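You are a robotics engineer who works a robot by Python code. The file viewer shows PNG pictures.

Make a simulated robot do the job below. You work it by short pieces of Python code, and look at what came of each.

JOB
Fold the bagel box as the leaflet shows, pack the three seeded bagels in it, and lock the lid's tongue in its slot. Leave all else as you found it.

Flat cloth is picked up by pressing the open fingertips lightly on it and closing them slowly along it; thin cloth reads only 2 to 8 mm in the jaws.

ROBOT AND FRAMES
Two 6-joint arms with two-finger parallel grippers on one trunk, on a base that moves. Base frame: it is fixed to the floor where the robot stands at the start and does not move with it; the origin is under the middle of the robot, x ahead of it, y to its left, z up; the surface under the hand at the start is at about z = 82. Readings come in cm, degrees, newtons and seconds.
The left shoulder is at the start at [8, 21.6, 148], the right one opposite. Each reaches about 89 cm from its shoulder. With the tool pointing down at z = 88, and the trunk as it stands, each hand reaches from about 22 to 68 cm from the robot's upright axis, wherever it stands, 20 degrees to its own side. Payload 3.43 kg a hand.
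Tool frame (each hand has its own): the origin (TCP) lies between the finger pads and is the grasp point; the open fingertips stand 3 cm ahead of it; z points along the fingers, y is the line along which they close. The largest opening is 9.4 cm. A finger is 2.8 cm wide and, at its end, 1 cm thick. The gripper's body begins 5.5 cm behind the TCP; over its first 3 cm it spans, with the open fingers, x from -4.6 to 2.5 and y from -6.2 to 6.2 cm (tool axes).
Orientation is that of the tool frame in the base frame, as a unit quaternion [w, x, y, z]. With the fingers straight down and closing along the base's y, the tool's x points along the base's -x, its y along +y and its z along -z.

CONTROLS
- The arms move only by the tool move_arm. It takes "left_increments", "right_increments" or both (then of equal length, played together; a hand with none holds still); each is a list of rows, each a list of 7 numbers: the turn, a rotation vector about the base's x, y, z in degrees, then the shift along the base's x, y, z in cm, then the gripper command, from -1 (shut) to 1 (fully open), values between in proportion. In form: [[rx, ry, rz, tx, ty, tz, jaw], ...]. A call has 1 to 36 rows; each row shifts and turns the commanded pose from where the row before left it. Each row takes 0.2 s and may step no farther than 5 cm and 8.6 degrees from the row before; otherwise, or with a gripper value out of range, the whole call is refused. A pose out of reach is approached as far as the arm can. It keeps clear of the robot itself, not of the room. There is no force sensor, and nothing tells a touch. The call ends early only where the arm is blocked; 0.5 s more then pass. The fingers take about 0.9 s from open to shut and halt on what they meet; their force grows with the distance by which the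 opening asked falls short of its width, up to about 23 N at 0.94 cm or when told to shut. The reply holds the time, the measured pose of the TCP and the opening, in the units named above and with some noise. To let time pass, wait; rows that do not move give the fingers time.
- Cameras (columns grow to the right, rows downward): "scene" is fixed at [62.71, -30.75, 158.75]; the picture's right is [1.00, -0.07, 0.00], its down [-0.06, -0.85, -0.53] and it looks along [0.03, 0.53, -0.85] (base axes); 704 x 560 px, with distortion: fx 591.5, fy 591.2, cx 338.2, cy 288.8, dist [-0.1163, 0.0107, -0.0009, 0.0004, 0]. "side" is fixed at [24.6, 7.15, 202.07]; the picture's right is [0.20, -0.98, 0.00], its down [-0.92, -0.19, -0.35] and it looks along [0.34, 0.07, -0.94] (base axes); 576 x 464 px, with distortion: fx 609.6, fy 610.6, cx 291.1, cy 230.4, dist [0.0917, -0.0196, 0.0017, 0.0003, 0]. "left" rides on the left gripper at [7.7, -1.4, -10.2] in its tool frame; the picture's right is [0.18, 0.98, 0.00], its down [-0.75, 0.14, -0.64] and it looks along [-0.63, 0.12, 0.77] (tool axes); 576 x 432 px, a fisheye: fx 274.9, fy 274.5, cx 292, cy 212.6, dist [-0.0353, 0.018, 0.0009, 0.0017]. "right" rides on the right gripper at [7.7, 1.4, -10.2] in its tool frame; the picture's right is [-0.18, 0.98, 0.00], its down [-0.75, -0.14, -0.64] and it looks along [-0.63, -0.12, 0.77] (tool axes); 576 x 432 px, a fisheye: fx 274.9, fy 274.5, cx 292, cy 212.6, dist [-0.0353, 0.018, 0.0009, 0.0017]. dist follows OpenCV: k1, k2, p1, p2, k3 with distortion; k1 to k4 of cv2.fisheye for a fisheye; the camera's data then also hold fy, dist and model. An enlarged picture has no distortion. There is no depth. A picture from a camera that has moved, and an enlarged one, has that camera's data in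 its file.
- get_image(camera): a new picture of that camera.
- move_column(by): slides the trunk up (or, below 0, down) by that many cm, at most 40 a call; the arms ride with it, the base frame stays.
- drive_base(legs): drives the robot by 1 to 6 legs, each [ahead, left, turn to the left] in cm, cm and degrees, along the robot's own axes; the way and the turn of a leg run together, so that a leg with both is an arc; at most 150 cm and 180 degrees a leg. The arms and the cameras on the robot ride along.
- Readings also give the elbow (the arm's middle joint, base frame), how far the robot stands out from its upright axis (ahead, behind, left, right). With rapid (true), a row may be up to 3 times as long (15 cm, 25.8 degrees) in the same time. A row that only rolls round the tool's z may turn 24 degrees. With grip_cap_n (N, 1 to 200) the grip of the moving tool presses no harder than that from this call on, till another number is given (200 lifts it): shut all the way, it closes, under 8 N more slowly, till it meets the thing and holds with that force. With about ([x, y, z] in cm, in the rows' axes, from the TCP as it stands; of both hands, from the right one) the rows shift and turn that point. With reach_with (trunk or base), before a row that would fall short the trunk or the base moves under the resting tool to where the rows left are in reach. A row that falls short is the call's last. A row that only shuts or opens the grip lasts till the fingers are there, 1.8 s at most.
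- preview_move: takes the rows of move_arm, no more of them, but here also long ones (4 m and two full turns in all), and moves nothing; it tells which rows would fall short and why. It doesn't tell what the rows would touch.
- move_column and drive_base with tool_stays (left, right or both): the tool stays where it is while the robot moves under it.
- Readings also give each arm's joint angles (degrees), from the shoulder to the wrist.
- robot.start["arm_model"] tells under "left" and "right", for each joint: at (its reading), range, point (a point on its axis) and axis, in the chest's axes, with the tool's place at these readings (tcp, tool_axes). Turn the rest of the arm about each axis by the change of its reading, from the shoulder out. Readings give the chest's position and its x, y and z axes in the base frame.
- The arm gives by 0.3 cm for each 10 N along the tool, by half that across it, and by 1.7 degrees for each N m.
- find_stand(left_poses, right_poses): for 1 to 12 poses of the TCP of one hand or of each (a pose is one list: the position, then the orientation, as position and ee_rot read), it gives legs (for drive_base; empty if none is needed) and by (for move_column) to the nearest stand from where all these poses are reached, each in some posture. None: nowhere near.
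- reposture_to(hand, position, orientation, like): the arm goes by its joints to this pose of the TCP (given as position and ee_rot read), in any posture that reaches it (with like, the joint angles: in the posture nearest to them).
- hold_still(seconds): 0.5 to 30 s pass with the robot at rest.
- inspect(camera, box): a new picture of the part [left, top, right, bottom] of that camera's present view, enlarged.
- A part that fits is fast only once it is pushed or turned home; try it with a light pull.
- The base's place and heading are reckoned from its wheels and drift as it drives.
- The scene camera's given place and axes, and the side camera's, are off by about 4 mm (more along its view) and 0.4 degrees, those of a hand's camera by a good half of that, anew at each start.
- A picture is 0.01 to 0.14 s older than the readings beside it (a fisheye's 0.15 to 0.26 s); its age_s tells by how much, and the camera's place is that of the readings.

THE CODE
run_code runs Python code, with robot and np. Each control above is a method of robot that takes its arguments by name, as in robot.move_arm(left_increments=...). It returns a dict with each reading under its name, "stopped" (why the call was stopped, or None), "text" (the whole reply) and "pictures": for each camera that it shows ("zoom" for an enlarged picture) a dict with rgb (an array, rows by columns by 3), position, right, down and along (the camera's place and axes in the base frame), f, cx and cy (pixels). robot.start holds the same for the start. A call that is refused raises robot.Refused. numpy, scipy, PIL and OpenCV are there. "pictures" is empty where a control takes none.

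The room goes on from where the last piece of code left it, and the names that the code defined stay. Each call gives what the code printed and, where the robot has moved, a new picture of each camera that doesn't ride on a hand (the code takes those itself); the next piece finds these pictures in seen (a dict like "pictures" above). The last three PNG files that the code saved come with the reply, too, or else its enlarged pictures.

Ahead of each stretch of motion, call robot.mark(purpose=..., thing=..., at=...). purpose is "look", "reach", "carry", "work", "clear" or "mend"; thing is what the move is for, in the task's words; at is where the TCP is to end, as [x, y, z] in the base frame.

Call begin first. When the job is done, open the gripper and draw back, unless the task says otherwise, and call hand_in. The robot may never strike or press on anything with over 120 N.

Request:
begin()

```text
The code runs in /workdir/runs/start0.
time: 0.0
left_position: [50.98, 37.75, 104.7]
left_ee_rot: [0.001, 0.0, 1.0, 0.001]
left_finger_gap: 9.4
left_joint angles: [20.7, 19.4, 0.0, 96.0, 0.0, -115.2, -20.7]
left_elbow: [22.68, 27.22, 115.14]
right_position: [56.95, -14.43, 98.5]
right_ee_rot: [0.0, -0.001, 1.0, 0.001]
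right_finger_gap: 9.38
right_joint angles: [-8.2, 23.1, 0.0, 78.9, 0.0, -102.0, 8.2]
right_elbow: [25.55, -18.96, 115.89]
trunk travel left (down, up): [-81.1, 2.9]
robot x, y, heading: [-0.2, 0.22, -0.2]
stands out: [61.6, 33.2, 44.0, 30.4]
chest position: [0.03, -0.06, 147.89]
chest axes: [[1.0, 0.0, -0.0003], [0.0, 1.0, -0.0001], [0.0003, 0.0001, 1.0]]
at 0 s; pictures: scene, side
```

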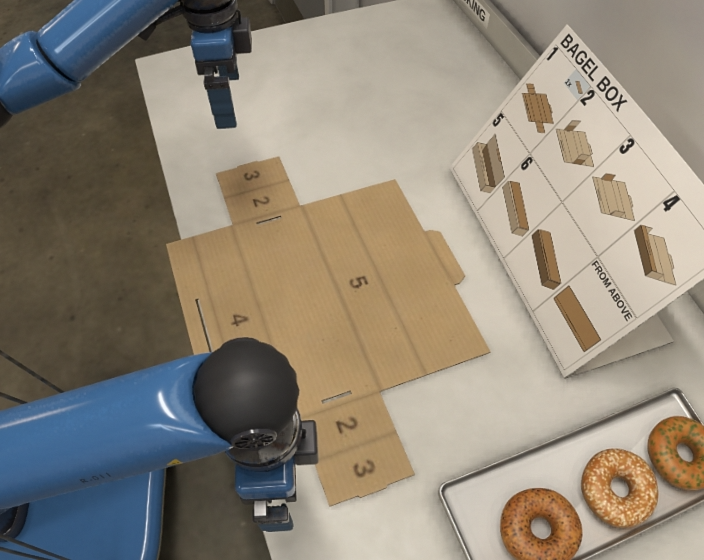

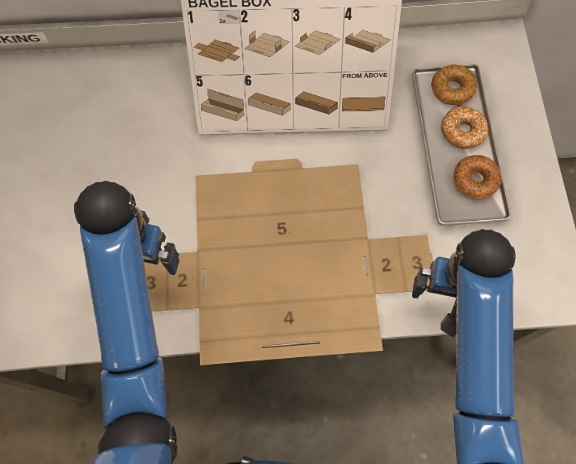

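```python
from PIL import Image
import cv2, json
print(robot.start.keys())
print(robot.start['arm_model'])
r=robot.inspect(camera='side',box=[180,0,400,140])
print(r['text'])
r=robot.inspect(camera='scene',box=[440,20,704,380])
r=robot.inspect(camera='side',box=[130,140,450,380])
```

```text
dict_keys(['stopped', 'text', 'time', 'left_position', 'left_ee_rot', 'left_finger_gap', 'left_joint angles', 'left_elbow', 'right_position', 'right_ee_rot', 'right_finger_gap', 'right_joint angles', 'right_elbow', 'trunk travel left (down, up)', 'robot x, y, heading', 'stands out', 'chest position', 'chest axes', 'pictures', 'arm_model'])
{'left': {'at': [20.69, 19.36, 0.0, 95.99, 0.0, -115.17, -20.69], 'range': [[-107.0, 107.0], [-66.0, 124.0], [0.0, 0.0], [2.0, 147.0], [-164.0, 164.0], [-115.0, 115.0], [-172.0, 172.0]], 'point': [[7.96, 21.55, 10.21], [7.96, 21.56, 0.02], [11.34, 22.83, -10.23], [22.48, 27.04, -32.94], [32.55, 30.84, -31.93], [50.8, 37.74, -22.68], [50.83, 37.75, -29.68]], 'axis': [[-0.0003, -0.0001, 1.0], [0.3534, -0.9355, 0.0], [0.0, 0.0, 0.0], [0.3534, -0.9355, 0.0], [-0.8453, -0.3193, -0.4284], [0.3534, -0.9355, 0.0], [-0.0032, -0.0012, 1.0]], 'slides': [False, False, False, False, False, False, False], 'tcp': [50.87, 37.76, -43.18], 'tool_axes': [[-1.0, 0.0, -0.0032], [0.0, 1.0, 0.0012], [0.0032, 0.0012, -1.0]]}, 'right': {'at': [-8.21, 23.08, 0.0, 78.88, 0.0, -101.95, 8.2], 'range': [[-107.0, 107.0], [-66.0, 124.0], [0.0, 0.0], [2.0, 147.0], [-164.0, 164.0], [-115.0, 115.0], [-172.0, 172.0]], 'point': [[7.96, -21.57, 10.21], [7.96, -21.57, 0.02], [12.18, -20.96, -9.98], [25.4, -19.06, -31.87], [36.0, -17.53, -33.38], [56.91, -14.51, -28.9], [56.91, -14.51, -35.9]], 'axis': [[0.0003, 0.0001, -1.0], [0.1427, -0.9898, 0.0], [0.0, 0.0, 0.0], [0.1427, -0.9898, 0.0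], [0.9682, 0.1396, 0.2074], [0.1427, -0.9898, 0.0], [0.0003, 0.0, -1.0]], 'slides': [False, False, False, False, False, False, False], 'tcp': [56.92, -14.51, -49.4], 'tool_axes': [[-1.0, -0.0001, -0.0003], [-0.0001, 1.0, 0.0], [0.0003, 0.0, -1.0]]}}
2.63 times; it has an f, cx and cy of its own
at 0 s; pictures: 002_zoom.png, 003_zoom.png, 004_zoom.png
```

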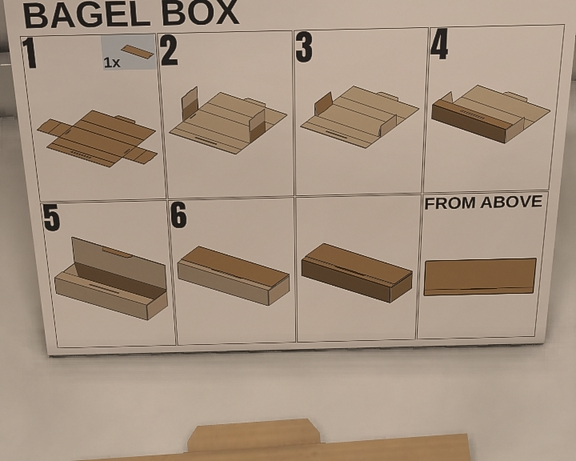

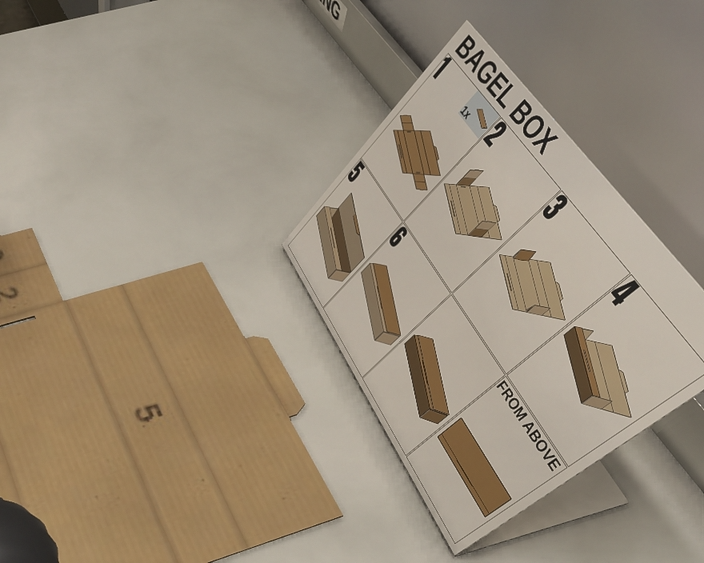

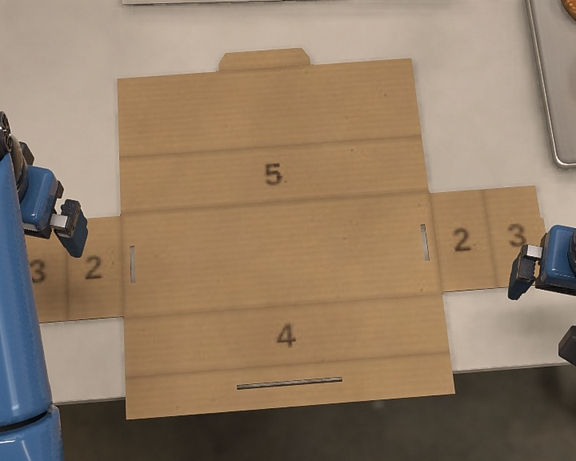

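```python
def save(rgb,name,scale=1):
    im=Image.fromarray(rgb)
    if scale!=1: im=im.resize((int(im.width*scale),int(im.height*scale)),Image.LANCZOS)
    im.save(name)
def Z(cam,box):
    r=robot.inspect(camera=cam,box=box); return r['pictures']['zoom']
a=Z('side',[185,5,293,80]); b=Z('side',[288,5,396,80]); c=Z('side',[190,68,298,138]); d=Z('side',[288,66,396,136])
for x in (a,b,c,d): print(x['rgb'].shape)
save(np.vstack([a['rgb'],b['rgb']]),'l1.png',1.5)
save(np.vstack([c['rgb'],d['rgb']]),'l2.png',1.5)
print({k:v for k,v in a.items() if k!='rgb'})
print({k:v for k,v in robot.start['pictures']['side'].items() if k!='rgb'})
```

```text
(461, 576, 3)
(461, 576, 3)
(461, 576, 3)
(461, 576, 3)
{'position': array([ 24.6 ,   7.15, 202.07]), 'right': array([ 0.1989, -0.98  ,  0.    ]), 'down': array([-0.9179, -0.1863, -0.3504]), 'along': array([ 0.3434,  0.0697, -0.9366]), 'f': 3275.4, 'cx': 566.0, 'cy': 1229.7, 'age_s': 0.099}
{'position': array([ 24.6 ,   7.15, 202.07]), 'right': array([ 0.1989, -0.98  ,  0.    ]), 'down': array([-0.9179, -0.1863, -0.3504]), 'along': array([ 0.3434,  0.0697, -0.9366]), 'f': 609.6, 'cx': 291.1, 'cy': 230.4, 'fy': 610.6, 'dist': array([ 0.0917, -0.0196,  0.0017,  0.0003,  0.    ]), 'model': 'radial', 'age_s': 0.099}
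at 0 s; pictures: l1.png, l2.png
```

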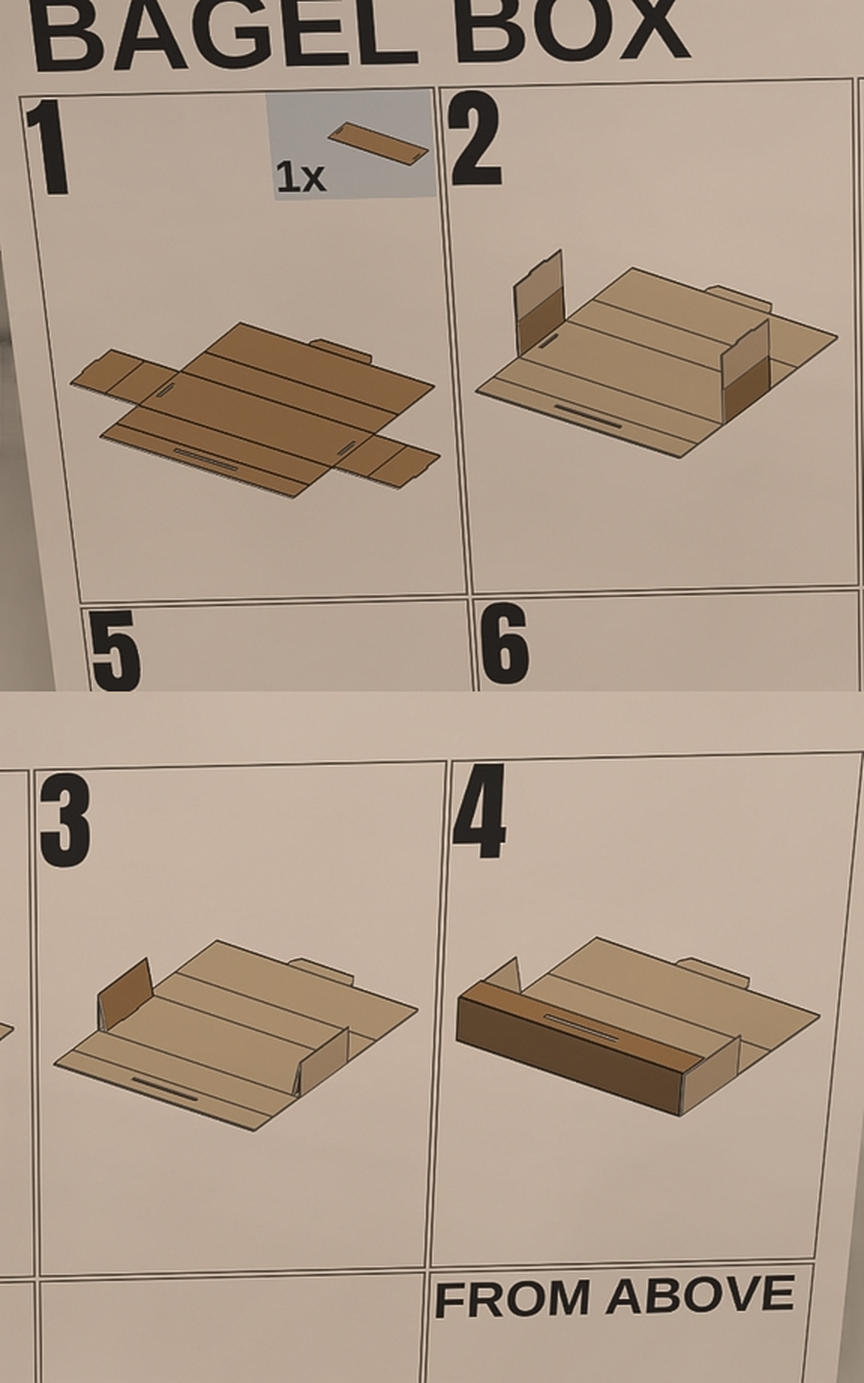

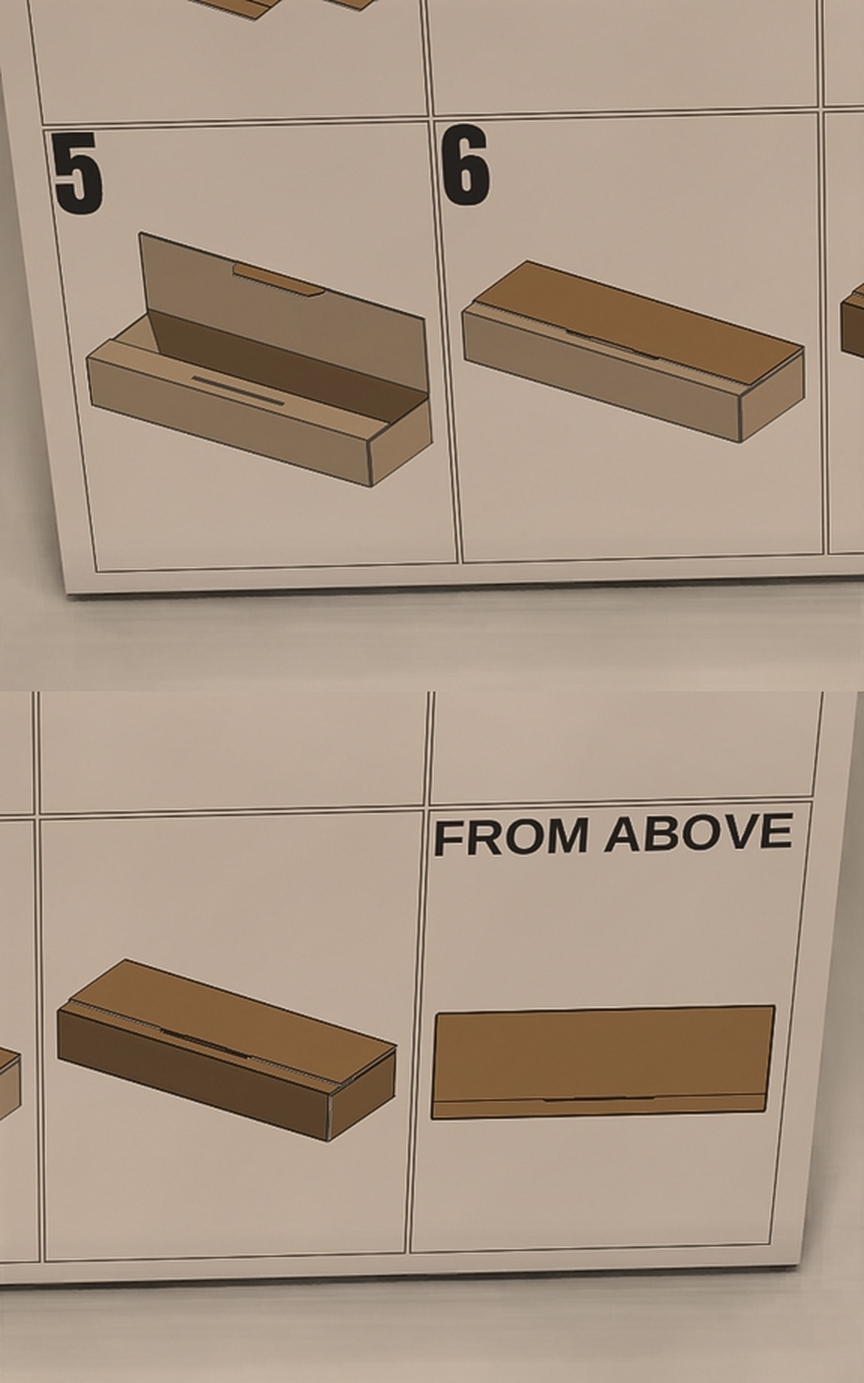

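```python
z1=Z('side',[190,150,310,250]); z2=Z('side',[280,150,400,250]); z3=Z('side',[190,270,310,370]); z4=Z('side',[280,270,400,370])
save(np.vstack([np.hstack([z1['rgb'],z2['rgb']]),np.hstack([z3['rgb'],z4['rgb']])]),'a.png')
s1=Z('scene',[200,140,320,240]); s2=Z('scene',[300,370,440,520])
save(s1['rgb'],'b.png'); save(s2['rgb'],'c.png')
print(z1['rgb'].shape,s1['rgb'].shape)
```

```text
(461, 576, 3) (563, 704, 3)
at 0 s; pictures: a.png, b.png, c.png
```

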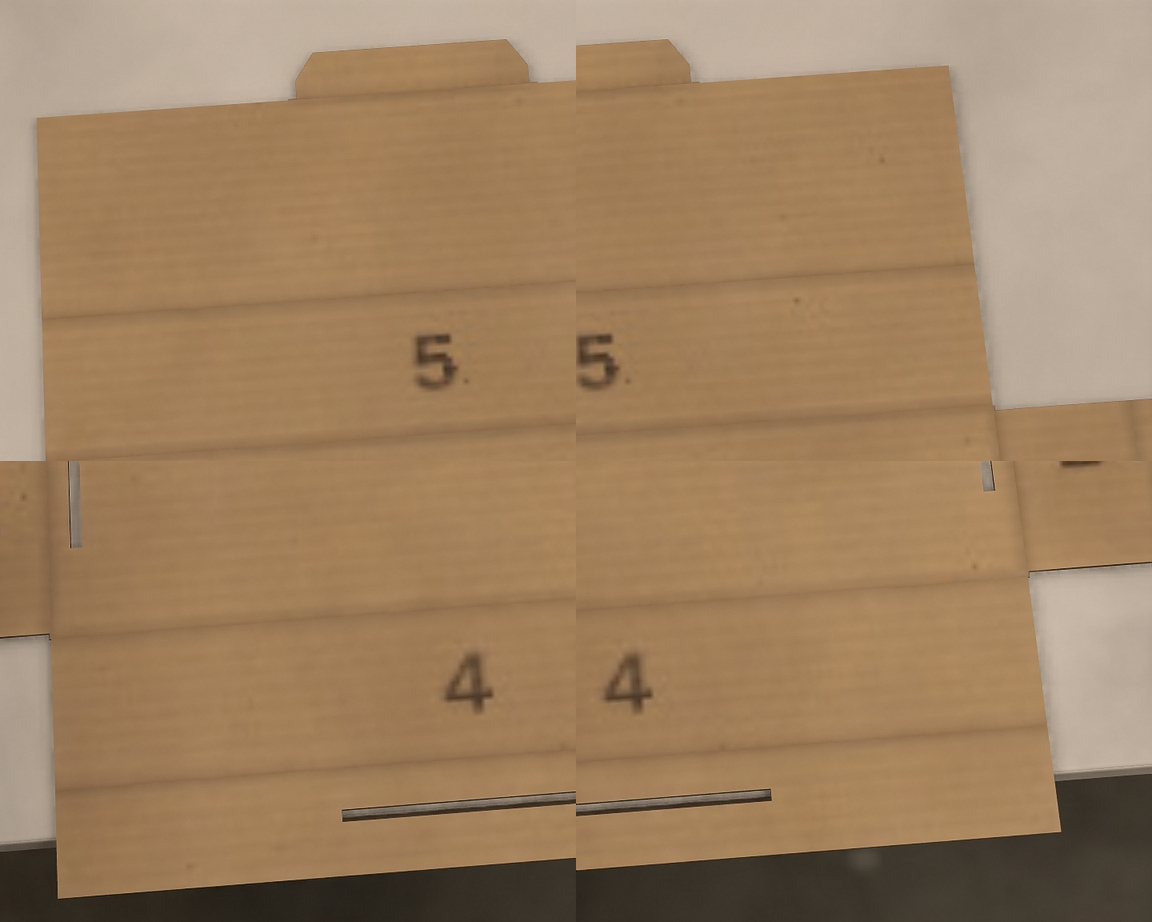

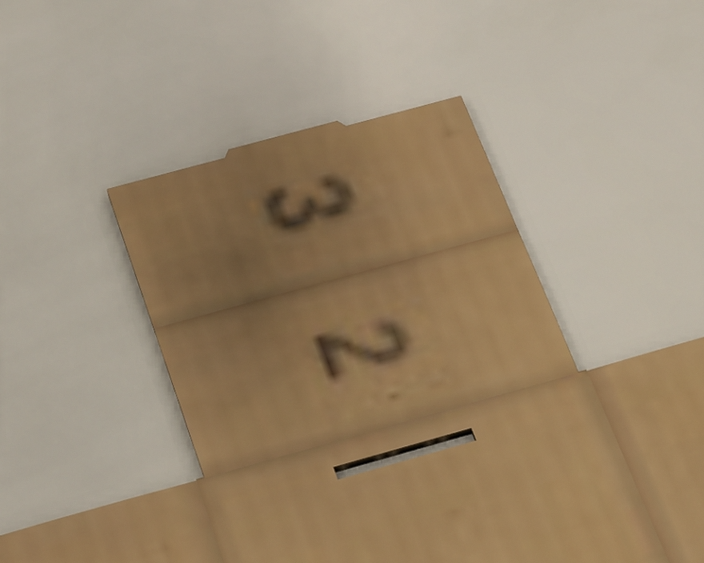

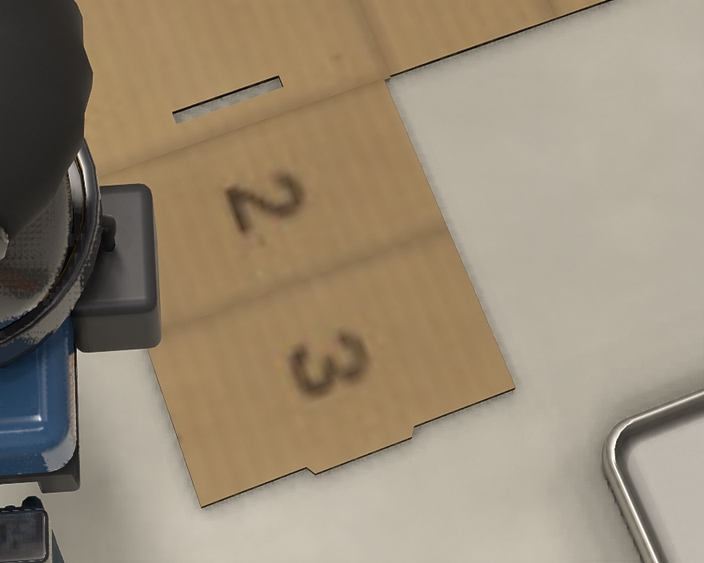

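```python
from scipy.spatial.transform import Rotation as Rot
np.set_printoptions(precision=2,suppress=True,linewidth=150)
def ray(p,u,v):
    fx=p['f']; fy=p.get('fy',fx)
    K=np.array([[fx,0,p['cx']],[0,fy,p['cy']],[0,0,1.]])
    pt=np.array([[[u,v]]],float)
    if 'dist' in p and p.get('dist') is not None:
        d=np.array(p['dist'],float)
        if len(d)==4: x,y=cv2.fisheye.undistortPoints(pt,K,d)[0,0]
        else: x,y=cv2.undistortPoints(pt,K,d)[0,0]
    else: x,y=(u-p['cx'])/fx,(v-p['cy'])/fy
    dr=np.array(p['right'])*x+np.array(p['down'])*y+np.array(p['along'])
    return np.array(p['position'],float),dr/np.linalg.norm(dr)
def onz(p,u,v,z):
    o,d=ray(p,u,v); return o+d*(z-o[2])/d[2]
def tri(*obs):
    A=np.zeros((3,3)); b=np.zeros(3); rs=[]
    for p,u,v in obs:
        o,d=ray(p,u,v); M=np.eye(3)-np.outer(d,d); A+=M; b+=M@o; rs.append((o,M))
    x=np.linalg.solve(A,b); return x,[round(float(np.linalg.norm(M@(x-o))),2) for o,M in rs]
def proj(p,X):
    X=np.atleast_2d(np.array(X,float))-np.array(p['position'])
    c=np.stack([X@np.array(p['right']),X@np.array(p['down']),X@np.array(p['along'])],1)
    fx=p['f']; fy=p.get('fy',fx)
    K=np.array([[fx,0,p['cx']],[0,fy,p['cy']],[0,0,1.]])
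    if 'dist' in p and p.get('dist') is not None:
        d=np.array(p['dist'],float)
        if len(d)==4:
            r=np.hypot(c[:,0],c[:,1])+1e-12; th=np.arctan2(r,c[:,2]); td=th*(1+d[0]*th**2+d[1]*th**4+d[2]*th**6+d[3]*th**8)
            return np.stack([fx*td*c[:,0]/r+p['cx'],fy*td*c[:,1]/r+p['cy']],1)
        return cv2.projectPoints(c[:,None,:],np.zeros(3),np.zeros(3),K,d)[0][:,0]
    return np.stack([fx*c[:,0]/c[:,2]+p['cx'],fy*c[:,1]/c[:,2]+p['cy']],1)
S0=robot.start['pictures']['scene']; D0=robot.start['pictures']['side']
s3=Z('scene',[380,160,500,260]); s4=Z('scene',[410,260,530,370]); s5=Z('scene',[150,220,270,360])
save(np.vstack([np.hstack([s3['rgb'],s4['rgb']]),np.hstack([s5['rgb'],s5['rgb']*0])]),'a.png')
L=robot.get_image(camera='left')['pictures']['left']; R=robot.get_image(camera='right')['pictures']['right']
save(L['rgb'],'b.png',1.6); save(R['rgb'],'c.png',1.6)
print({k:v for k,v in L.items() if k!='rgb'})
```

```text
{'position': array([ 43.41,  36.42, 114.91]), 'right': array([-0.18,  0.98,  0.  ]), 'down': array([0.75, 0.14, 0.64]), 'along': array([ 0.63,  0.12, -0.77]), 'f': 274.9, 'cx': 292.0, 'cy': 212.6, 'fy': 274.5, 'dist': array([-0.04,  0.02,  0.  ,  0.  ]), 'model': 'fisheye', 'age_s': 0.203}
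at 0 s; pictures: a.png, b.png, c.png
```

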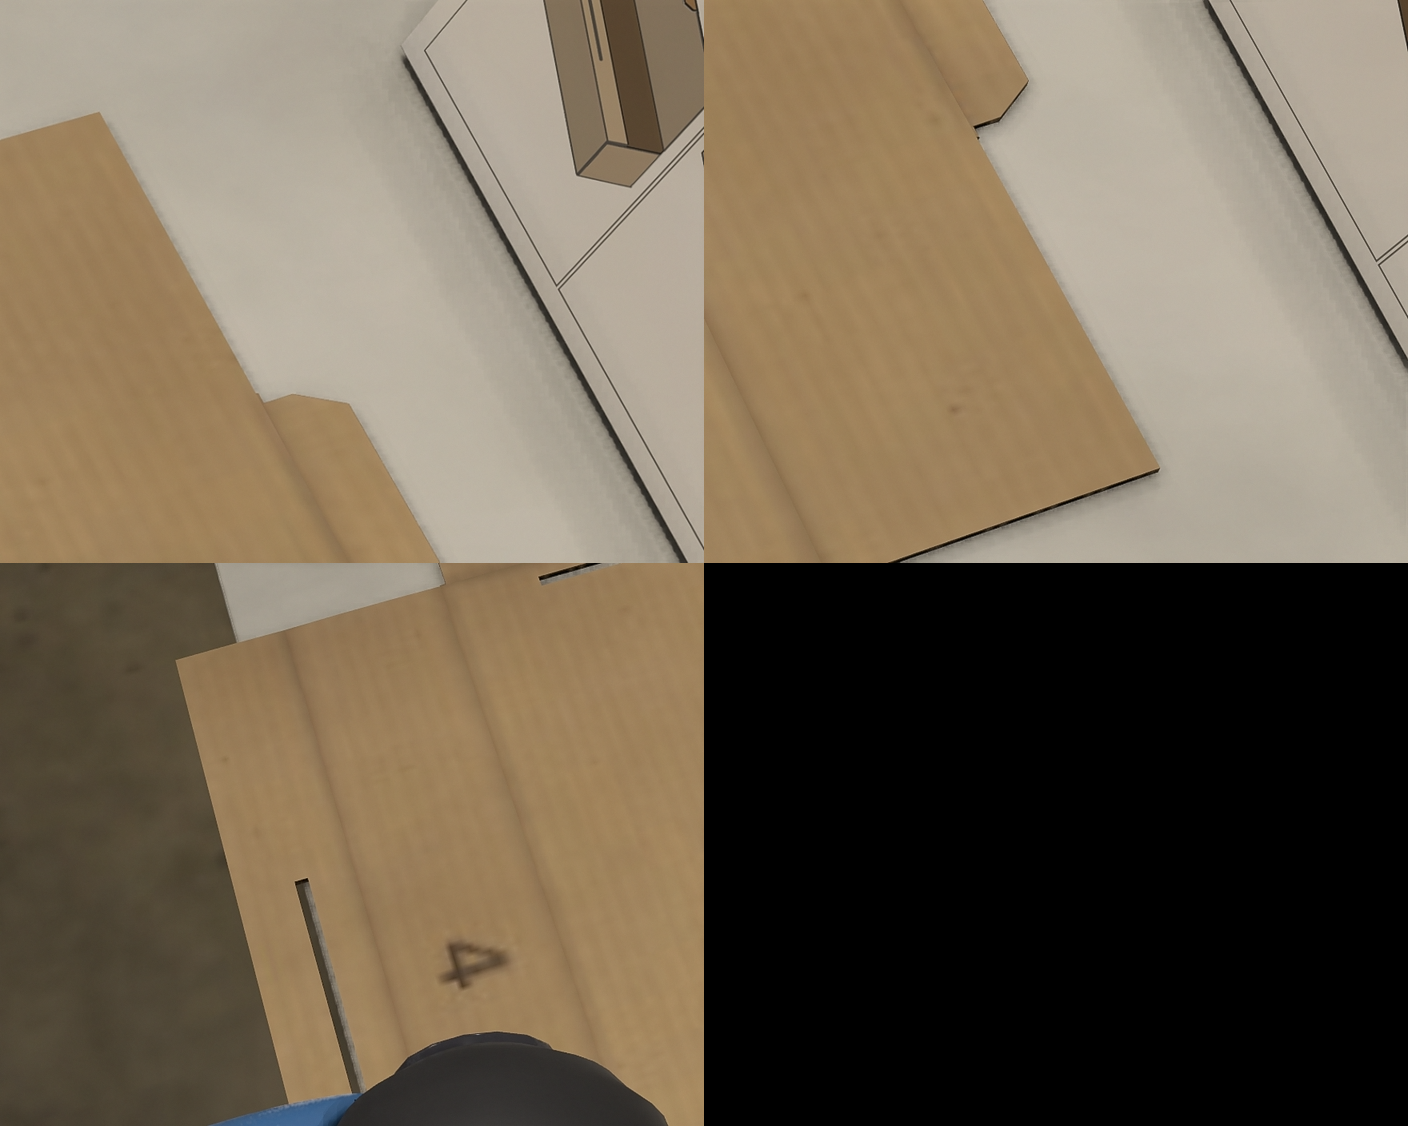

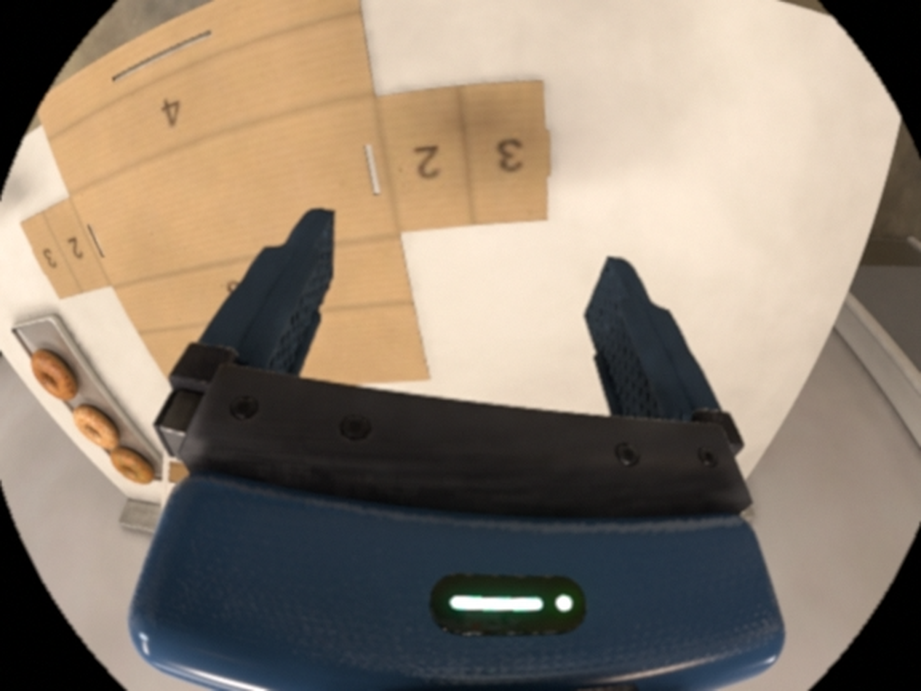

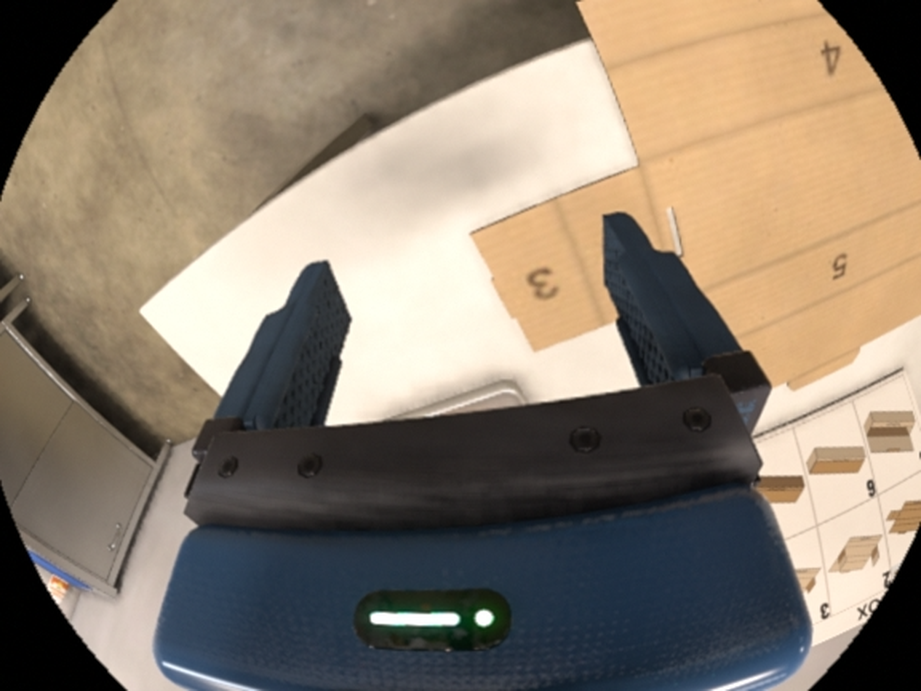

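```python
k=1/1.6
print('lid far left',tri((z1,37,118),(s3,100,113)), tri((z1,37,118),(s3,100,113),(L,429*k,379*k)))
print('lid far right',tri((z2,372,66),(s4,454,467)))
print('front left',tri((z3,58,437),(s5,176,97)))
print('floor back right',tri((z2,419,408),(s2,387,78)))
print('floor front left',tri((z3,50,175),(s1,201,479)),tri((z3,50,175),(s1,201,479),(L,377*k,96*k)))
print('floor front right',tri((z4,453,112),(R,638*k,166*k)))
print('left tip',tri((s1,108,189),(L,542*k,80*k)),tri((s1,461,96),(L,547*k,219*k)))
print('right tip',tri((s2,201,506),(R,471*k,234*k)),tri((s2,515,388),(R,534*k,351*k)))
for nm,p,u,v in [('lidFL',z1,37,118),('lidFR',z2,372,66),('lidhingeL',z1,42,319),('lidhingeR',z2,398,264),('backR',z2,419,406),('floorFL',z3,50,177),('floorFR',z4,453,112),('ledgeL',z3,55,330),('ledgeR',z4,471,265),('FL',z3,58,437),('FR',z4,485,370),
  ('tongue baseL',z1,296,98),('tongue baseR',z1,529,83),('tongue tipL',z1,313,53),('tongue tipR',z1,507,39),('slot L',z3,342,350),('slot L2',z3,342,361),('slot R',z4,195,328),('slotR2',z4,195,339),('fslotL',z3,70,86),('fslotL2',z3,82,86),('fslotR',z4,407,30),('fslotR2',z4,419,30)]:
    print(nm,onz(p,u,v,82.2))
for nm,p,u,v in [('Ltip1',s1,108,189),('Ltip2',s1,461,96),('Lmid1',s1,156,329),('Lmid2',s1,519,231),('Lbase1',s1,201,479),('Lbase2',s1,583,371),('tab1',s1,229,149),('tab2',s1,337,121),('slot',s1,334,467),('slot',s1,338,479),('slot',s1,472,428),('slot',s1,476,440),
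  ('Rtip1',s2,201,506),('Rtip2',s2,515,388),('Rmid',s2,447,226),('Rbase',s2,387,78),('tab',s2,316,474),('tab',s2,411,438),('slot',s2,173,113),('slot',s2,176,124),('slot',s2,279,76),('slot',s2,283,87),('lidFL',s3,100,113),('lidFR',s4,454,467),('FL',s5,176,97)]:
    print(nm,onz(p,u,v,82.2))
```

```text
lid far left (array([77.14, 39.03, 81.83]), [0.13, 0.13]) (array([77.01, 38.76, 81.96]), [0.18, 0.27, 0.35])
lid far right (array([86.86,  4.86, 82.06]), [0.23, 0.23])
front left (array([38.17, 27.99, 81.29]), [0.13, 0.13])
floor back right (array([70.38,  0.01, 81.71]), [0.24, 0.24])
floor front left (array([48.98, 31.12, 81.36]), [0.12, 0.12]) (array([48.94, 30.84, 81.78]), [0.19, 0.21, 0.17])
floor front right (array([58.87, -3.43, 81.28]), [0.09, 0.09])
left tip (array([45.71, 42.37, 82.07]), [0.22, 0.22]) (array([56.91, 45.72, 81.91]), [0.25, 0.25])
right tip (array([ 62.47, -15.19,  81.56]), [0.27, 0.27]) (array([ 73.84, -11.95,  81.57]), [0.26, 0.26])
lidFL [76.85 38.88 82.2 ]
lidFR [86.55  4.78 82.2 ]
lidhingeL [67.05 36.09 82.2 ]
lidhingeR [76.76  1.97 82.2 ]
backR [70.07 -0.06 82.2 ]
floorFL [48.62 30.86 82.2 ]
floorFR [58.52 -3.34 82.2 ]
ledgeL [42.27 29.   82.2 ]
ledgeR [52.03 -5.11 82.2 ]
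FL [37.97 27.76 82.2 ]
FR [47.73 -6.35 82.2 ]
tongue baseL [80.29 27.17 82.2 ]
tongue baseR [83.25 16.56 82.2 ]
tongue tipL [82.76 26.9  82.2 ]
tongue tipR [85.32 18.03 82.2 ]
slot L [43.86 16.92 82.2 ]
slot L2 [43.41 16.82 82.2 ]
slot R [47.04  5.94 82.2 ]
slotR2 [46.59  5.86 82.2 ]
fslotL [52.72 31.02 82.2 ]
fslotL2 [52.82 30.51 82.2 ]
fslotR [61.78 -0.8  82.2 ]
fslotR2 [61.89 -1.31 82.2 ]
Ltip1 [45.95 42.34 82.2 ]
Ltip2 [57.11 45.65 82.2 ]
Lmid1 [47.67 36.45 82.2 ]
Lmid2 [58.85 39.73 82.2 ]
Lbase1 [49.22 30.53 82.2 ]
Lbase2 [60.66 33.94 82.2 ]
tab1 [49.71 43.81 82.2 ]
tab2 [53.13 44.81 82.2 ]
slot [53.16 30.72 82.2 ]
slot [53.28 30.26 82.2 ]
slot [57.27 31.94 82.2 ]
slot [57.39 31.47 82.2 ]
Rtip1 [ 62.61 -15.08  82.2 ]
Rtip2 [ 73.83 -11.84  82.2 ]
Rmid [72.13 -5.9  82.2 ]
Rbase [70.54 -0.04 82.2 ]
tab [ 66.62 -14.29  82.2 ]
tab [ 70.  -13.3  82.2]
slot [62.37 -0.91 82.2 ]
slot [62.46 -1.35 82.2 ]
slot [66.46  0.31 82.2 ]
slot [66.57 -0.14 82.2 ]
lidFL [77.19 38.78 82.2 ]
lidFR [87.04  4.92 82.2 ]
FL [38.55 27.39 82.2 ]
at 0 s; pictures: none, as the robot has not moved
```

```python
f1=Z('scene',[170,20,290,140]); f2=Z('side',[125,205,205,285]); f3=Z('side',[395,245,475,345]); f4=Z('scene',[220,450,330,550])
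def pad(a,h,w):
    o=np.zeros((h,w,3),np.uint8); o[:a.shape[0],:a.shape[1]]=a; return o
def grid(ims,n=2):
    h=max(i.shape[0] for i in ims); w=max(i.shape[1] for i in ims)
    ims=[pad(i,h,w) for i in ims]
    while len(ims)%n: ims.append(np.zeros((h,w,3),np.uint8))
    return np.vstack([np.hstack(ims[i:i+n]) for i in range(0,len(ims),n)])
save(grid([f1['rgb'],f2['rgb'],f3['rgb'],f4['rgb']]),'a.png')
b1=Z('scene',[480,400,704,560]); b2=Z('side',[400,50,530,230])
save(grid([b1['rgb'],b2['rgb']]),'b.png')
h1=Z('left',[130,110,270,250]); h2=Z('left',[330,140,470,280]); h3=Z('right',[270,100,420,240]); h4=Z('left',[230,35,370,155])
save(grid([h1['rgb'],h2['rgb'],h3['rgb'],h4['rgb']]),'c.png')
```

```text
at 0 s; pictures: a.png, b.png, c.png
```

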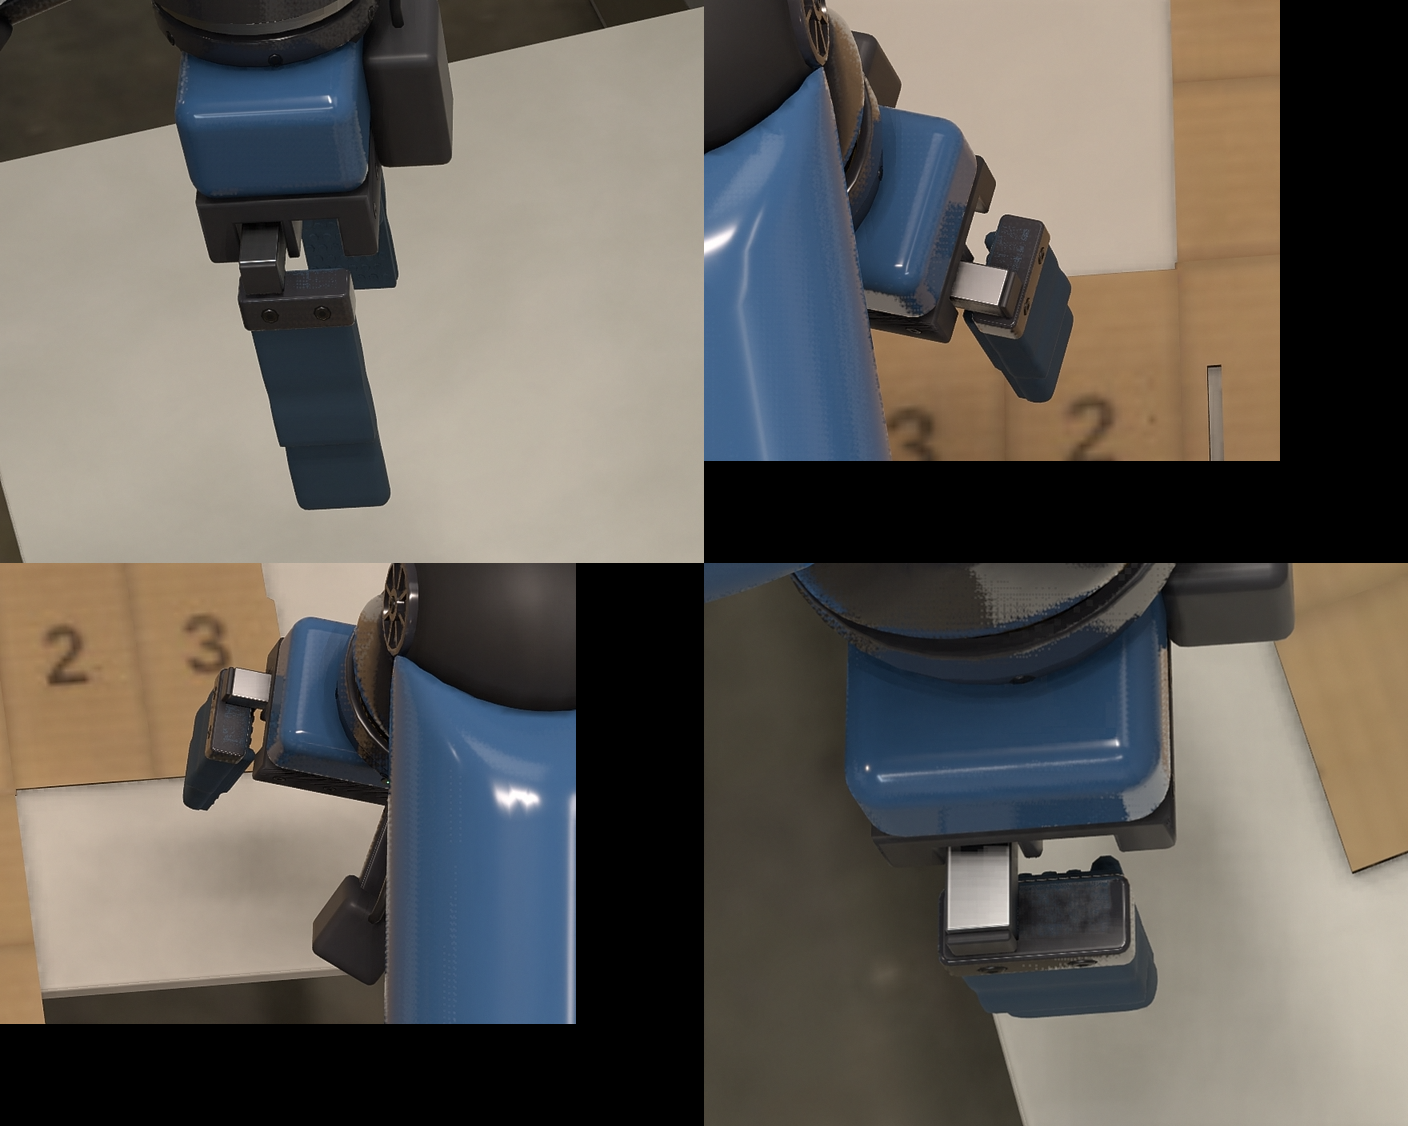

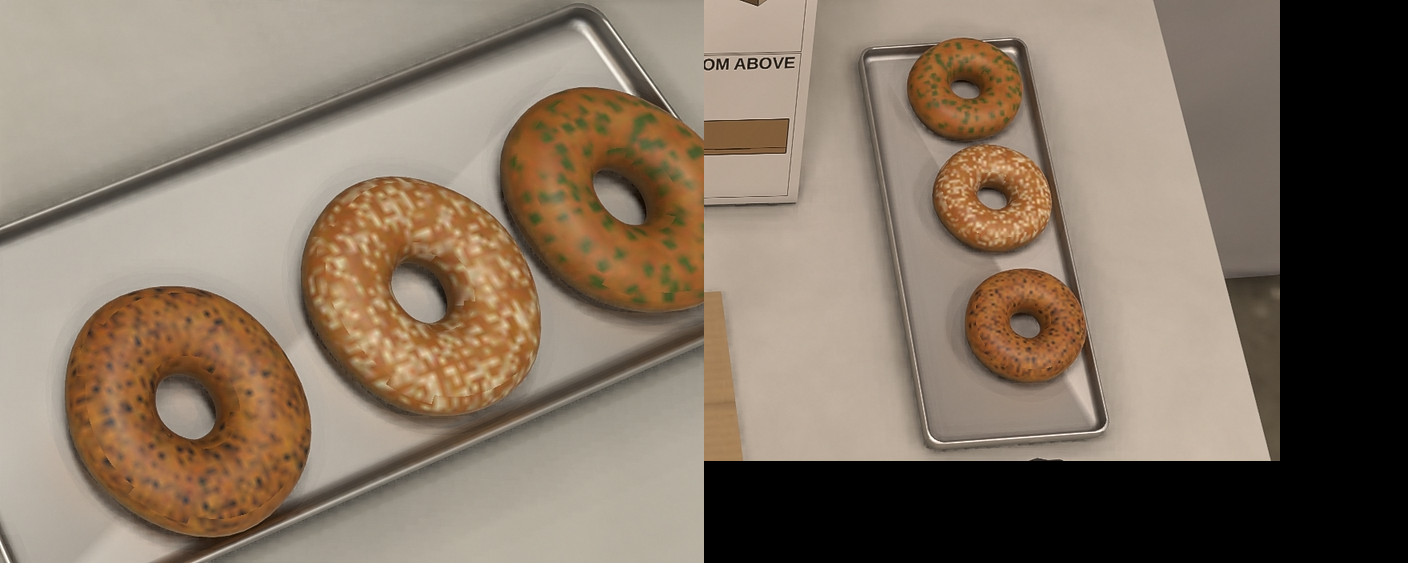

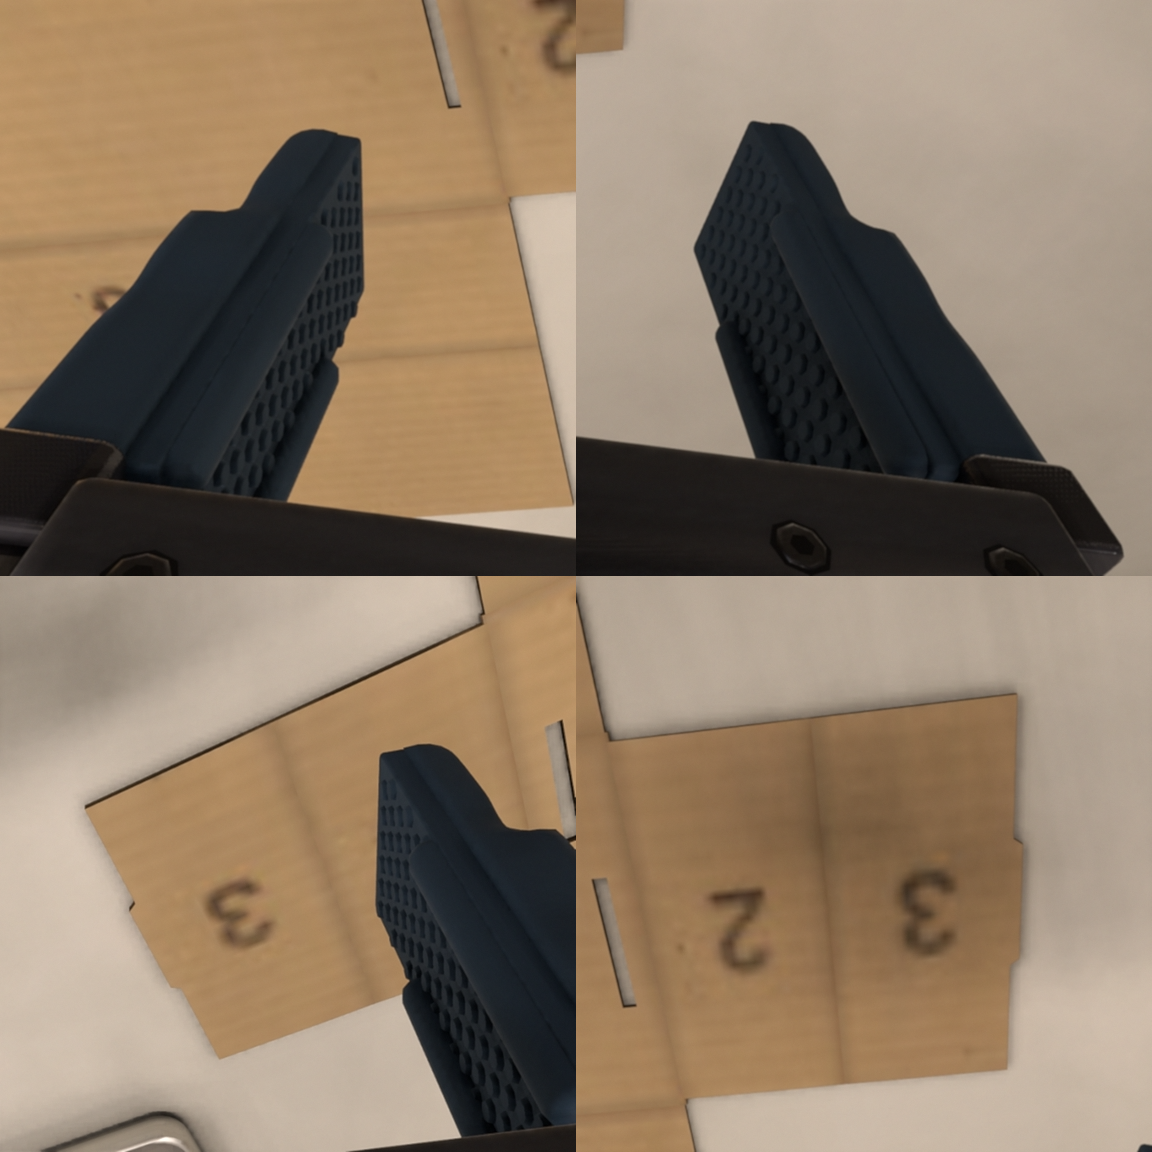

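```python
from scipy.optimize import least_squares
h5=Z('left',[200,160,320,260]); h6=Z('right',[330,0,460,120])
OBS={
'lidFL':[('side',z1,37,118),('scene',s3,100,113)],
'lidFR':[('side',z2,372,66),('scene',s4,454,467)],
'FL':[('side',z3,58,437),('scene',s5,176,97)],
'FR':[('side',z4,485,370)],
'Rbase_b':[('side',z2,419,409),('scene',s2,386,79)],
'Lbase_f':[('side',z3,50,174),('scene',s1,202,478),('left',h4,34,165),('scene',s5,444,21)],
'Lbase_b':[('scene',s1,580,371),('left',h4,113,522),('left',h1,511,199),('side',f2,471,269)],
'Rbase_f':[('side',z4,453,111),('right',h3,483,48),('side',f3,17,226)],
'Ltip_f':[('scene',s1,108,189),('left',h4,440,118)],
'Ltip_b':[('scene',s1,461,96),('left',h4,431,493),('left',h2,47,49)],
'Rtip_f':[('scene',s2,201,506),('right',h3,87,231)],
'Rtip_b':[('scene',s2,515,388),('right',h3,219,482)],
'Lslot_fo':[('scene',s1,334,467),('left',h4,30,302),('side',z3,70,86)],
'Lslot_fi':[('scene',s1,338,479),('left',h4,16,304),('side',z3,82,86)],
'Lslot_bo':[('scene',s1,472,428),('left',h4,60,431),('left',h1,461,107),('side',f2,503,366)],
'Lslot_bi':[('scene',s1,476,440),('left',h4,48,432),('left',h1,448,108),('side',f2,517,365)],
'Rslot_fi':[('scene',s2,173,113),('side',z4,407,30)],
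'Rslot_fo':[('scene',s2,176,124),('side',z4,419,29)],
'tongueL':[('side',z1,313,53),('scene',s3,349,404)],
'tongueR':[('side',z1,507,39),('scene',s4,324,80)],
'slotL_b':[('side',z3,342,350),('scene',s5,308,315)],
'slotL_f':[('side',z3,342,361),('scene',s5,295,319)],
}
CAM=['scene','side','left','right']
def corr(p,c):
    # c: rot (deg) about camera axes, shift (cm) in camera axes
    M=np.stack([p['right'],p['down'],p['along']],1); M2=M@Rot.from_rotvec(np.radians(c[:3])).as_matrix()
    q=dict(p); q['right'],q['down'],q['along']=M2.T; q['position']=np.array(p['position'])+M@c[3:]; return q
names=list(OBS)
x0=np.concatenate([np.zeros(24),[82.],np.concatenate([np.r_[onz(*OBS[n][0][1:],82)[:2],0] for n in names])])
def res(x):
    r=[]
    for i,c in enumerate(CAM):
        s=0.4 if i<2 else 0.22
        r+=list(x[6*i:6*i+6]/np.array([s*.7,s*.7,s*.7,s*.7,s*.7,s*1.2]))
    for j,n in enumerate(names):
        P=x[25+3*j:28+3*j]+[0,0,x[24]]; r.append(x[27+3*j]/(0.3 if 'tip' in n or 'lid' in n or 'tong' in n or n[0]=='F' or n[:4]=='slot' else 0.02))
        for c,p,u,v in OBS[n]:
            i=CAM.index(c); r+=list((proj(corr(p,x[6*i:6*i+6]),P)[0]-[u,v])/1.3)
    r+=list((proj(corr(f1,x[:6]),[50.98,32.3,101.85])[0]-[344,505])/np.array([3,6]))
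    return np.array(r)
sol=least_squares(res,x0); x=sol.x
print('cost',sol.cost,len(sol.fun)-len(x),'z',x[24]); CC={c:x[6*i:6*i+6] for i,c in enumerate(CAM)}; print(CC)
PT={n:x[25+3*j:28+3*j]+[0,0,x[24]] for j,n in enumerate(names)}
C0=(PT['Lbase_f']+PT['Lbase_b']+PT['Rbase_f']+PT['Rbase_b'])/4
bv=PT['Ltip_f']+PT['Ltip_b']-PT['Rtip_f']-PT['Rtip_b']; bv[2]=0; bv/=np.linalg.norm(bv); av=np.array([bv[1],-bv[0],0])
print('centre',C0,'yaw',np.degrees(np.arctan2(av[1],av[0])))
def loc(P): d=np.array(P)-C0; return np.array([d@av,d@bv,P[2]])
for n in names: print(n,PT[n],loc(PT[n]))
Zt=x[24]
for nm,c,p,u,v in [('lidhingeL','side',z1,42,319),('lidhingeR','side',z2,398,264),('backR','side',z2,419,405),('floorFL','side',z3,50,177),('ledgeL','side',z3,55,330),('ledgeR','side',z4,471,265),('tongue baseL','side',z1,296,98),('tongue baseR','side',z1,529,83),('slotR','side',z4,195,328),('Lmid','left',h4,235,143),('Lmid','left',h4,268,507),('tab','left',h4,446,268),('tab','left',h4,444,384),('A','left',h4,70,340),('table edge','side',f3,42,430),('table edge','side',z3,30,381),('table edge','side',z4,560,308)]:
    print(nm,loc(onz(corr(p,CC[c]),u,v,Zt)))
for (u,v),(u2,v2) in [((186,407),(1025-704,325)),((419,292),(993-704,197)),((619,198),(965-704,89))]:
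    P,e=tri((corr(b1,CC['scene']),u,v),(corr(b2,CC['side']),u2,v2)); print('bagel',P,e,loc(P))
p=corr(b2,CC['side'])
for a_,b_ in [((261,325),(383,325)),((229,197),(349,197)),((203,89),(318,89)),((305,325),(337,325))]:
    print(np.linalg.norm(onz(p,*a_,84)-onz(p,*b_,84)))
```

```text
cost 10.74281925204628 67 z 82.04408660000318
{'scene': array([-0.05, -0.19,  0.25, -0.03,  0.1 , -0.34]), 'side': array([ 0.03,  0.06, -0.15,  0.06,  0.01,  0.12]), 'left': array([-0.02, -0.02,  0.08,  0.04,  0.03, -0.07]), 'right': array([-0.03,  0.06, -0.03,  0.07,  0.03,  0.04])}
centre [59.5  15.24 82.04] yaw 16.09342571803246
lidFL [76.93 38.72 82.05] [23.26 17.73 82.05]
lidFR [86.72  4.65 82.13] [ 23.22 -17.71  82.13]
FL [38.07 27.51 82.06] [-17.19  17.74  82.06]
FR [47.93 -6.58 82.04] [-17.16 -17.76  82.04]
Rbase_b [70.14 -0.25 82.04] [  5.93 -17.83  82.04]
Lbase_f [48.86 30.7  82.04] [-5.94 17.81 82.04]
Lbase_b [60.21 34.04 82.03] [ 5.9  17.87 82.03]
Rbase_f [58.79 -3.54 82.04] [ -5.89 -17.85  82.04]
Ltip_f [45.53 42.49 82.06] [-5.87 30.06 82.06]
Ltip_b [56.78 45.76 82.04] [ 5.85 30.09 82.04]
Rtip_f [ 62.19 -15.28  81.97] [ -5.87 -30.06  81.97]
Rtip_b [ 73.47 -12.09  82.06] [  5.84 -30.13  82.06]
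Lslot_fo [52.79 30.77 82.05] [-2.14 16.78 82.05]
Lslot_fi [52.92 30.3  82.05] [-2.15 16.3  82.05]
Lslot_bo [56.91 31.95 82.05] [ 2.15 16.78 82.05]
Lslot_bi [57.04 31.49 82.05] [ 2.14 16.3  82.05]
Rslot_fi [61.98 -1.02 82.04] [ -2.12 -16.31  82.04]
Rslot_fo [62.09 -1.5  82.05] [ -2.15 -16.8   82.05]
tongueL [82.87 26.76 82.12] [25.65  4.6  82.12]
tongueR [85.4  17.89 82.18] [25.62 -4.63 82.18]
slotL_b [44.02 16.71 82.04] [-14.46   5.71  82.04]
slotL_f [43.55 16.59 82.03] [-14.95   5.73  82.03]
lidhingeL [13.08 17.75 82.04]
lidhingeR [ 13.05 -17.74  82.04]
backR [  6.11 -17.86  82.04]
floorFL [-6.08 17.79 82.04]
ledgeL [-12.7   17.75  82.04]
ledgeR [-12.69 -17.74  82.04]
tongue baseL [23.37  5.53 82.04]
tongue baseR [23.31 -5.49 82.04]
slotR [-14.44  -5.74  82.04]
Lmid [-5.86 23.97 82.04]
Lmid [ 5.81 23.93 82.04]
tab [-1.82 30.37 82.04]
tab [ 1.86 30.43 82.04]
A [-0.85 17.8  82.04]
table edge [-14.8  -17.8   82.04]
table edge [-14.76  18.85  82.04]
table edge [-14.81 -21.27  82.04]
bagel [ 87.95 -20.51  83.69] [0.03, 0.03] [ 17.42 -42.23  83.69]
bagel [ 99.23 -16.59  84.05] [0.0, 0.0] [ 29.35 -41.59  84.05]
bagel [109.74 -13.12  83.75] [0.0, 0.0] [ 40.41 -41.17  83.75]
10.08427906572094
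10.240370832466652
10.089521009332001
2.6450494382889556
at 0 s; pictures: 030_zoom.png, 031_zoom.png
```

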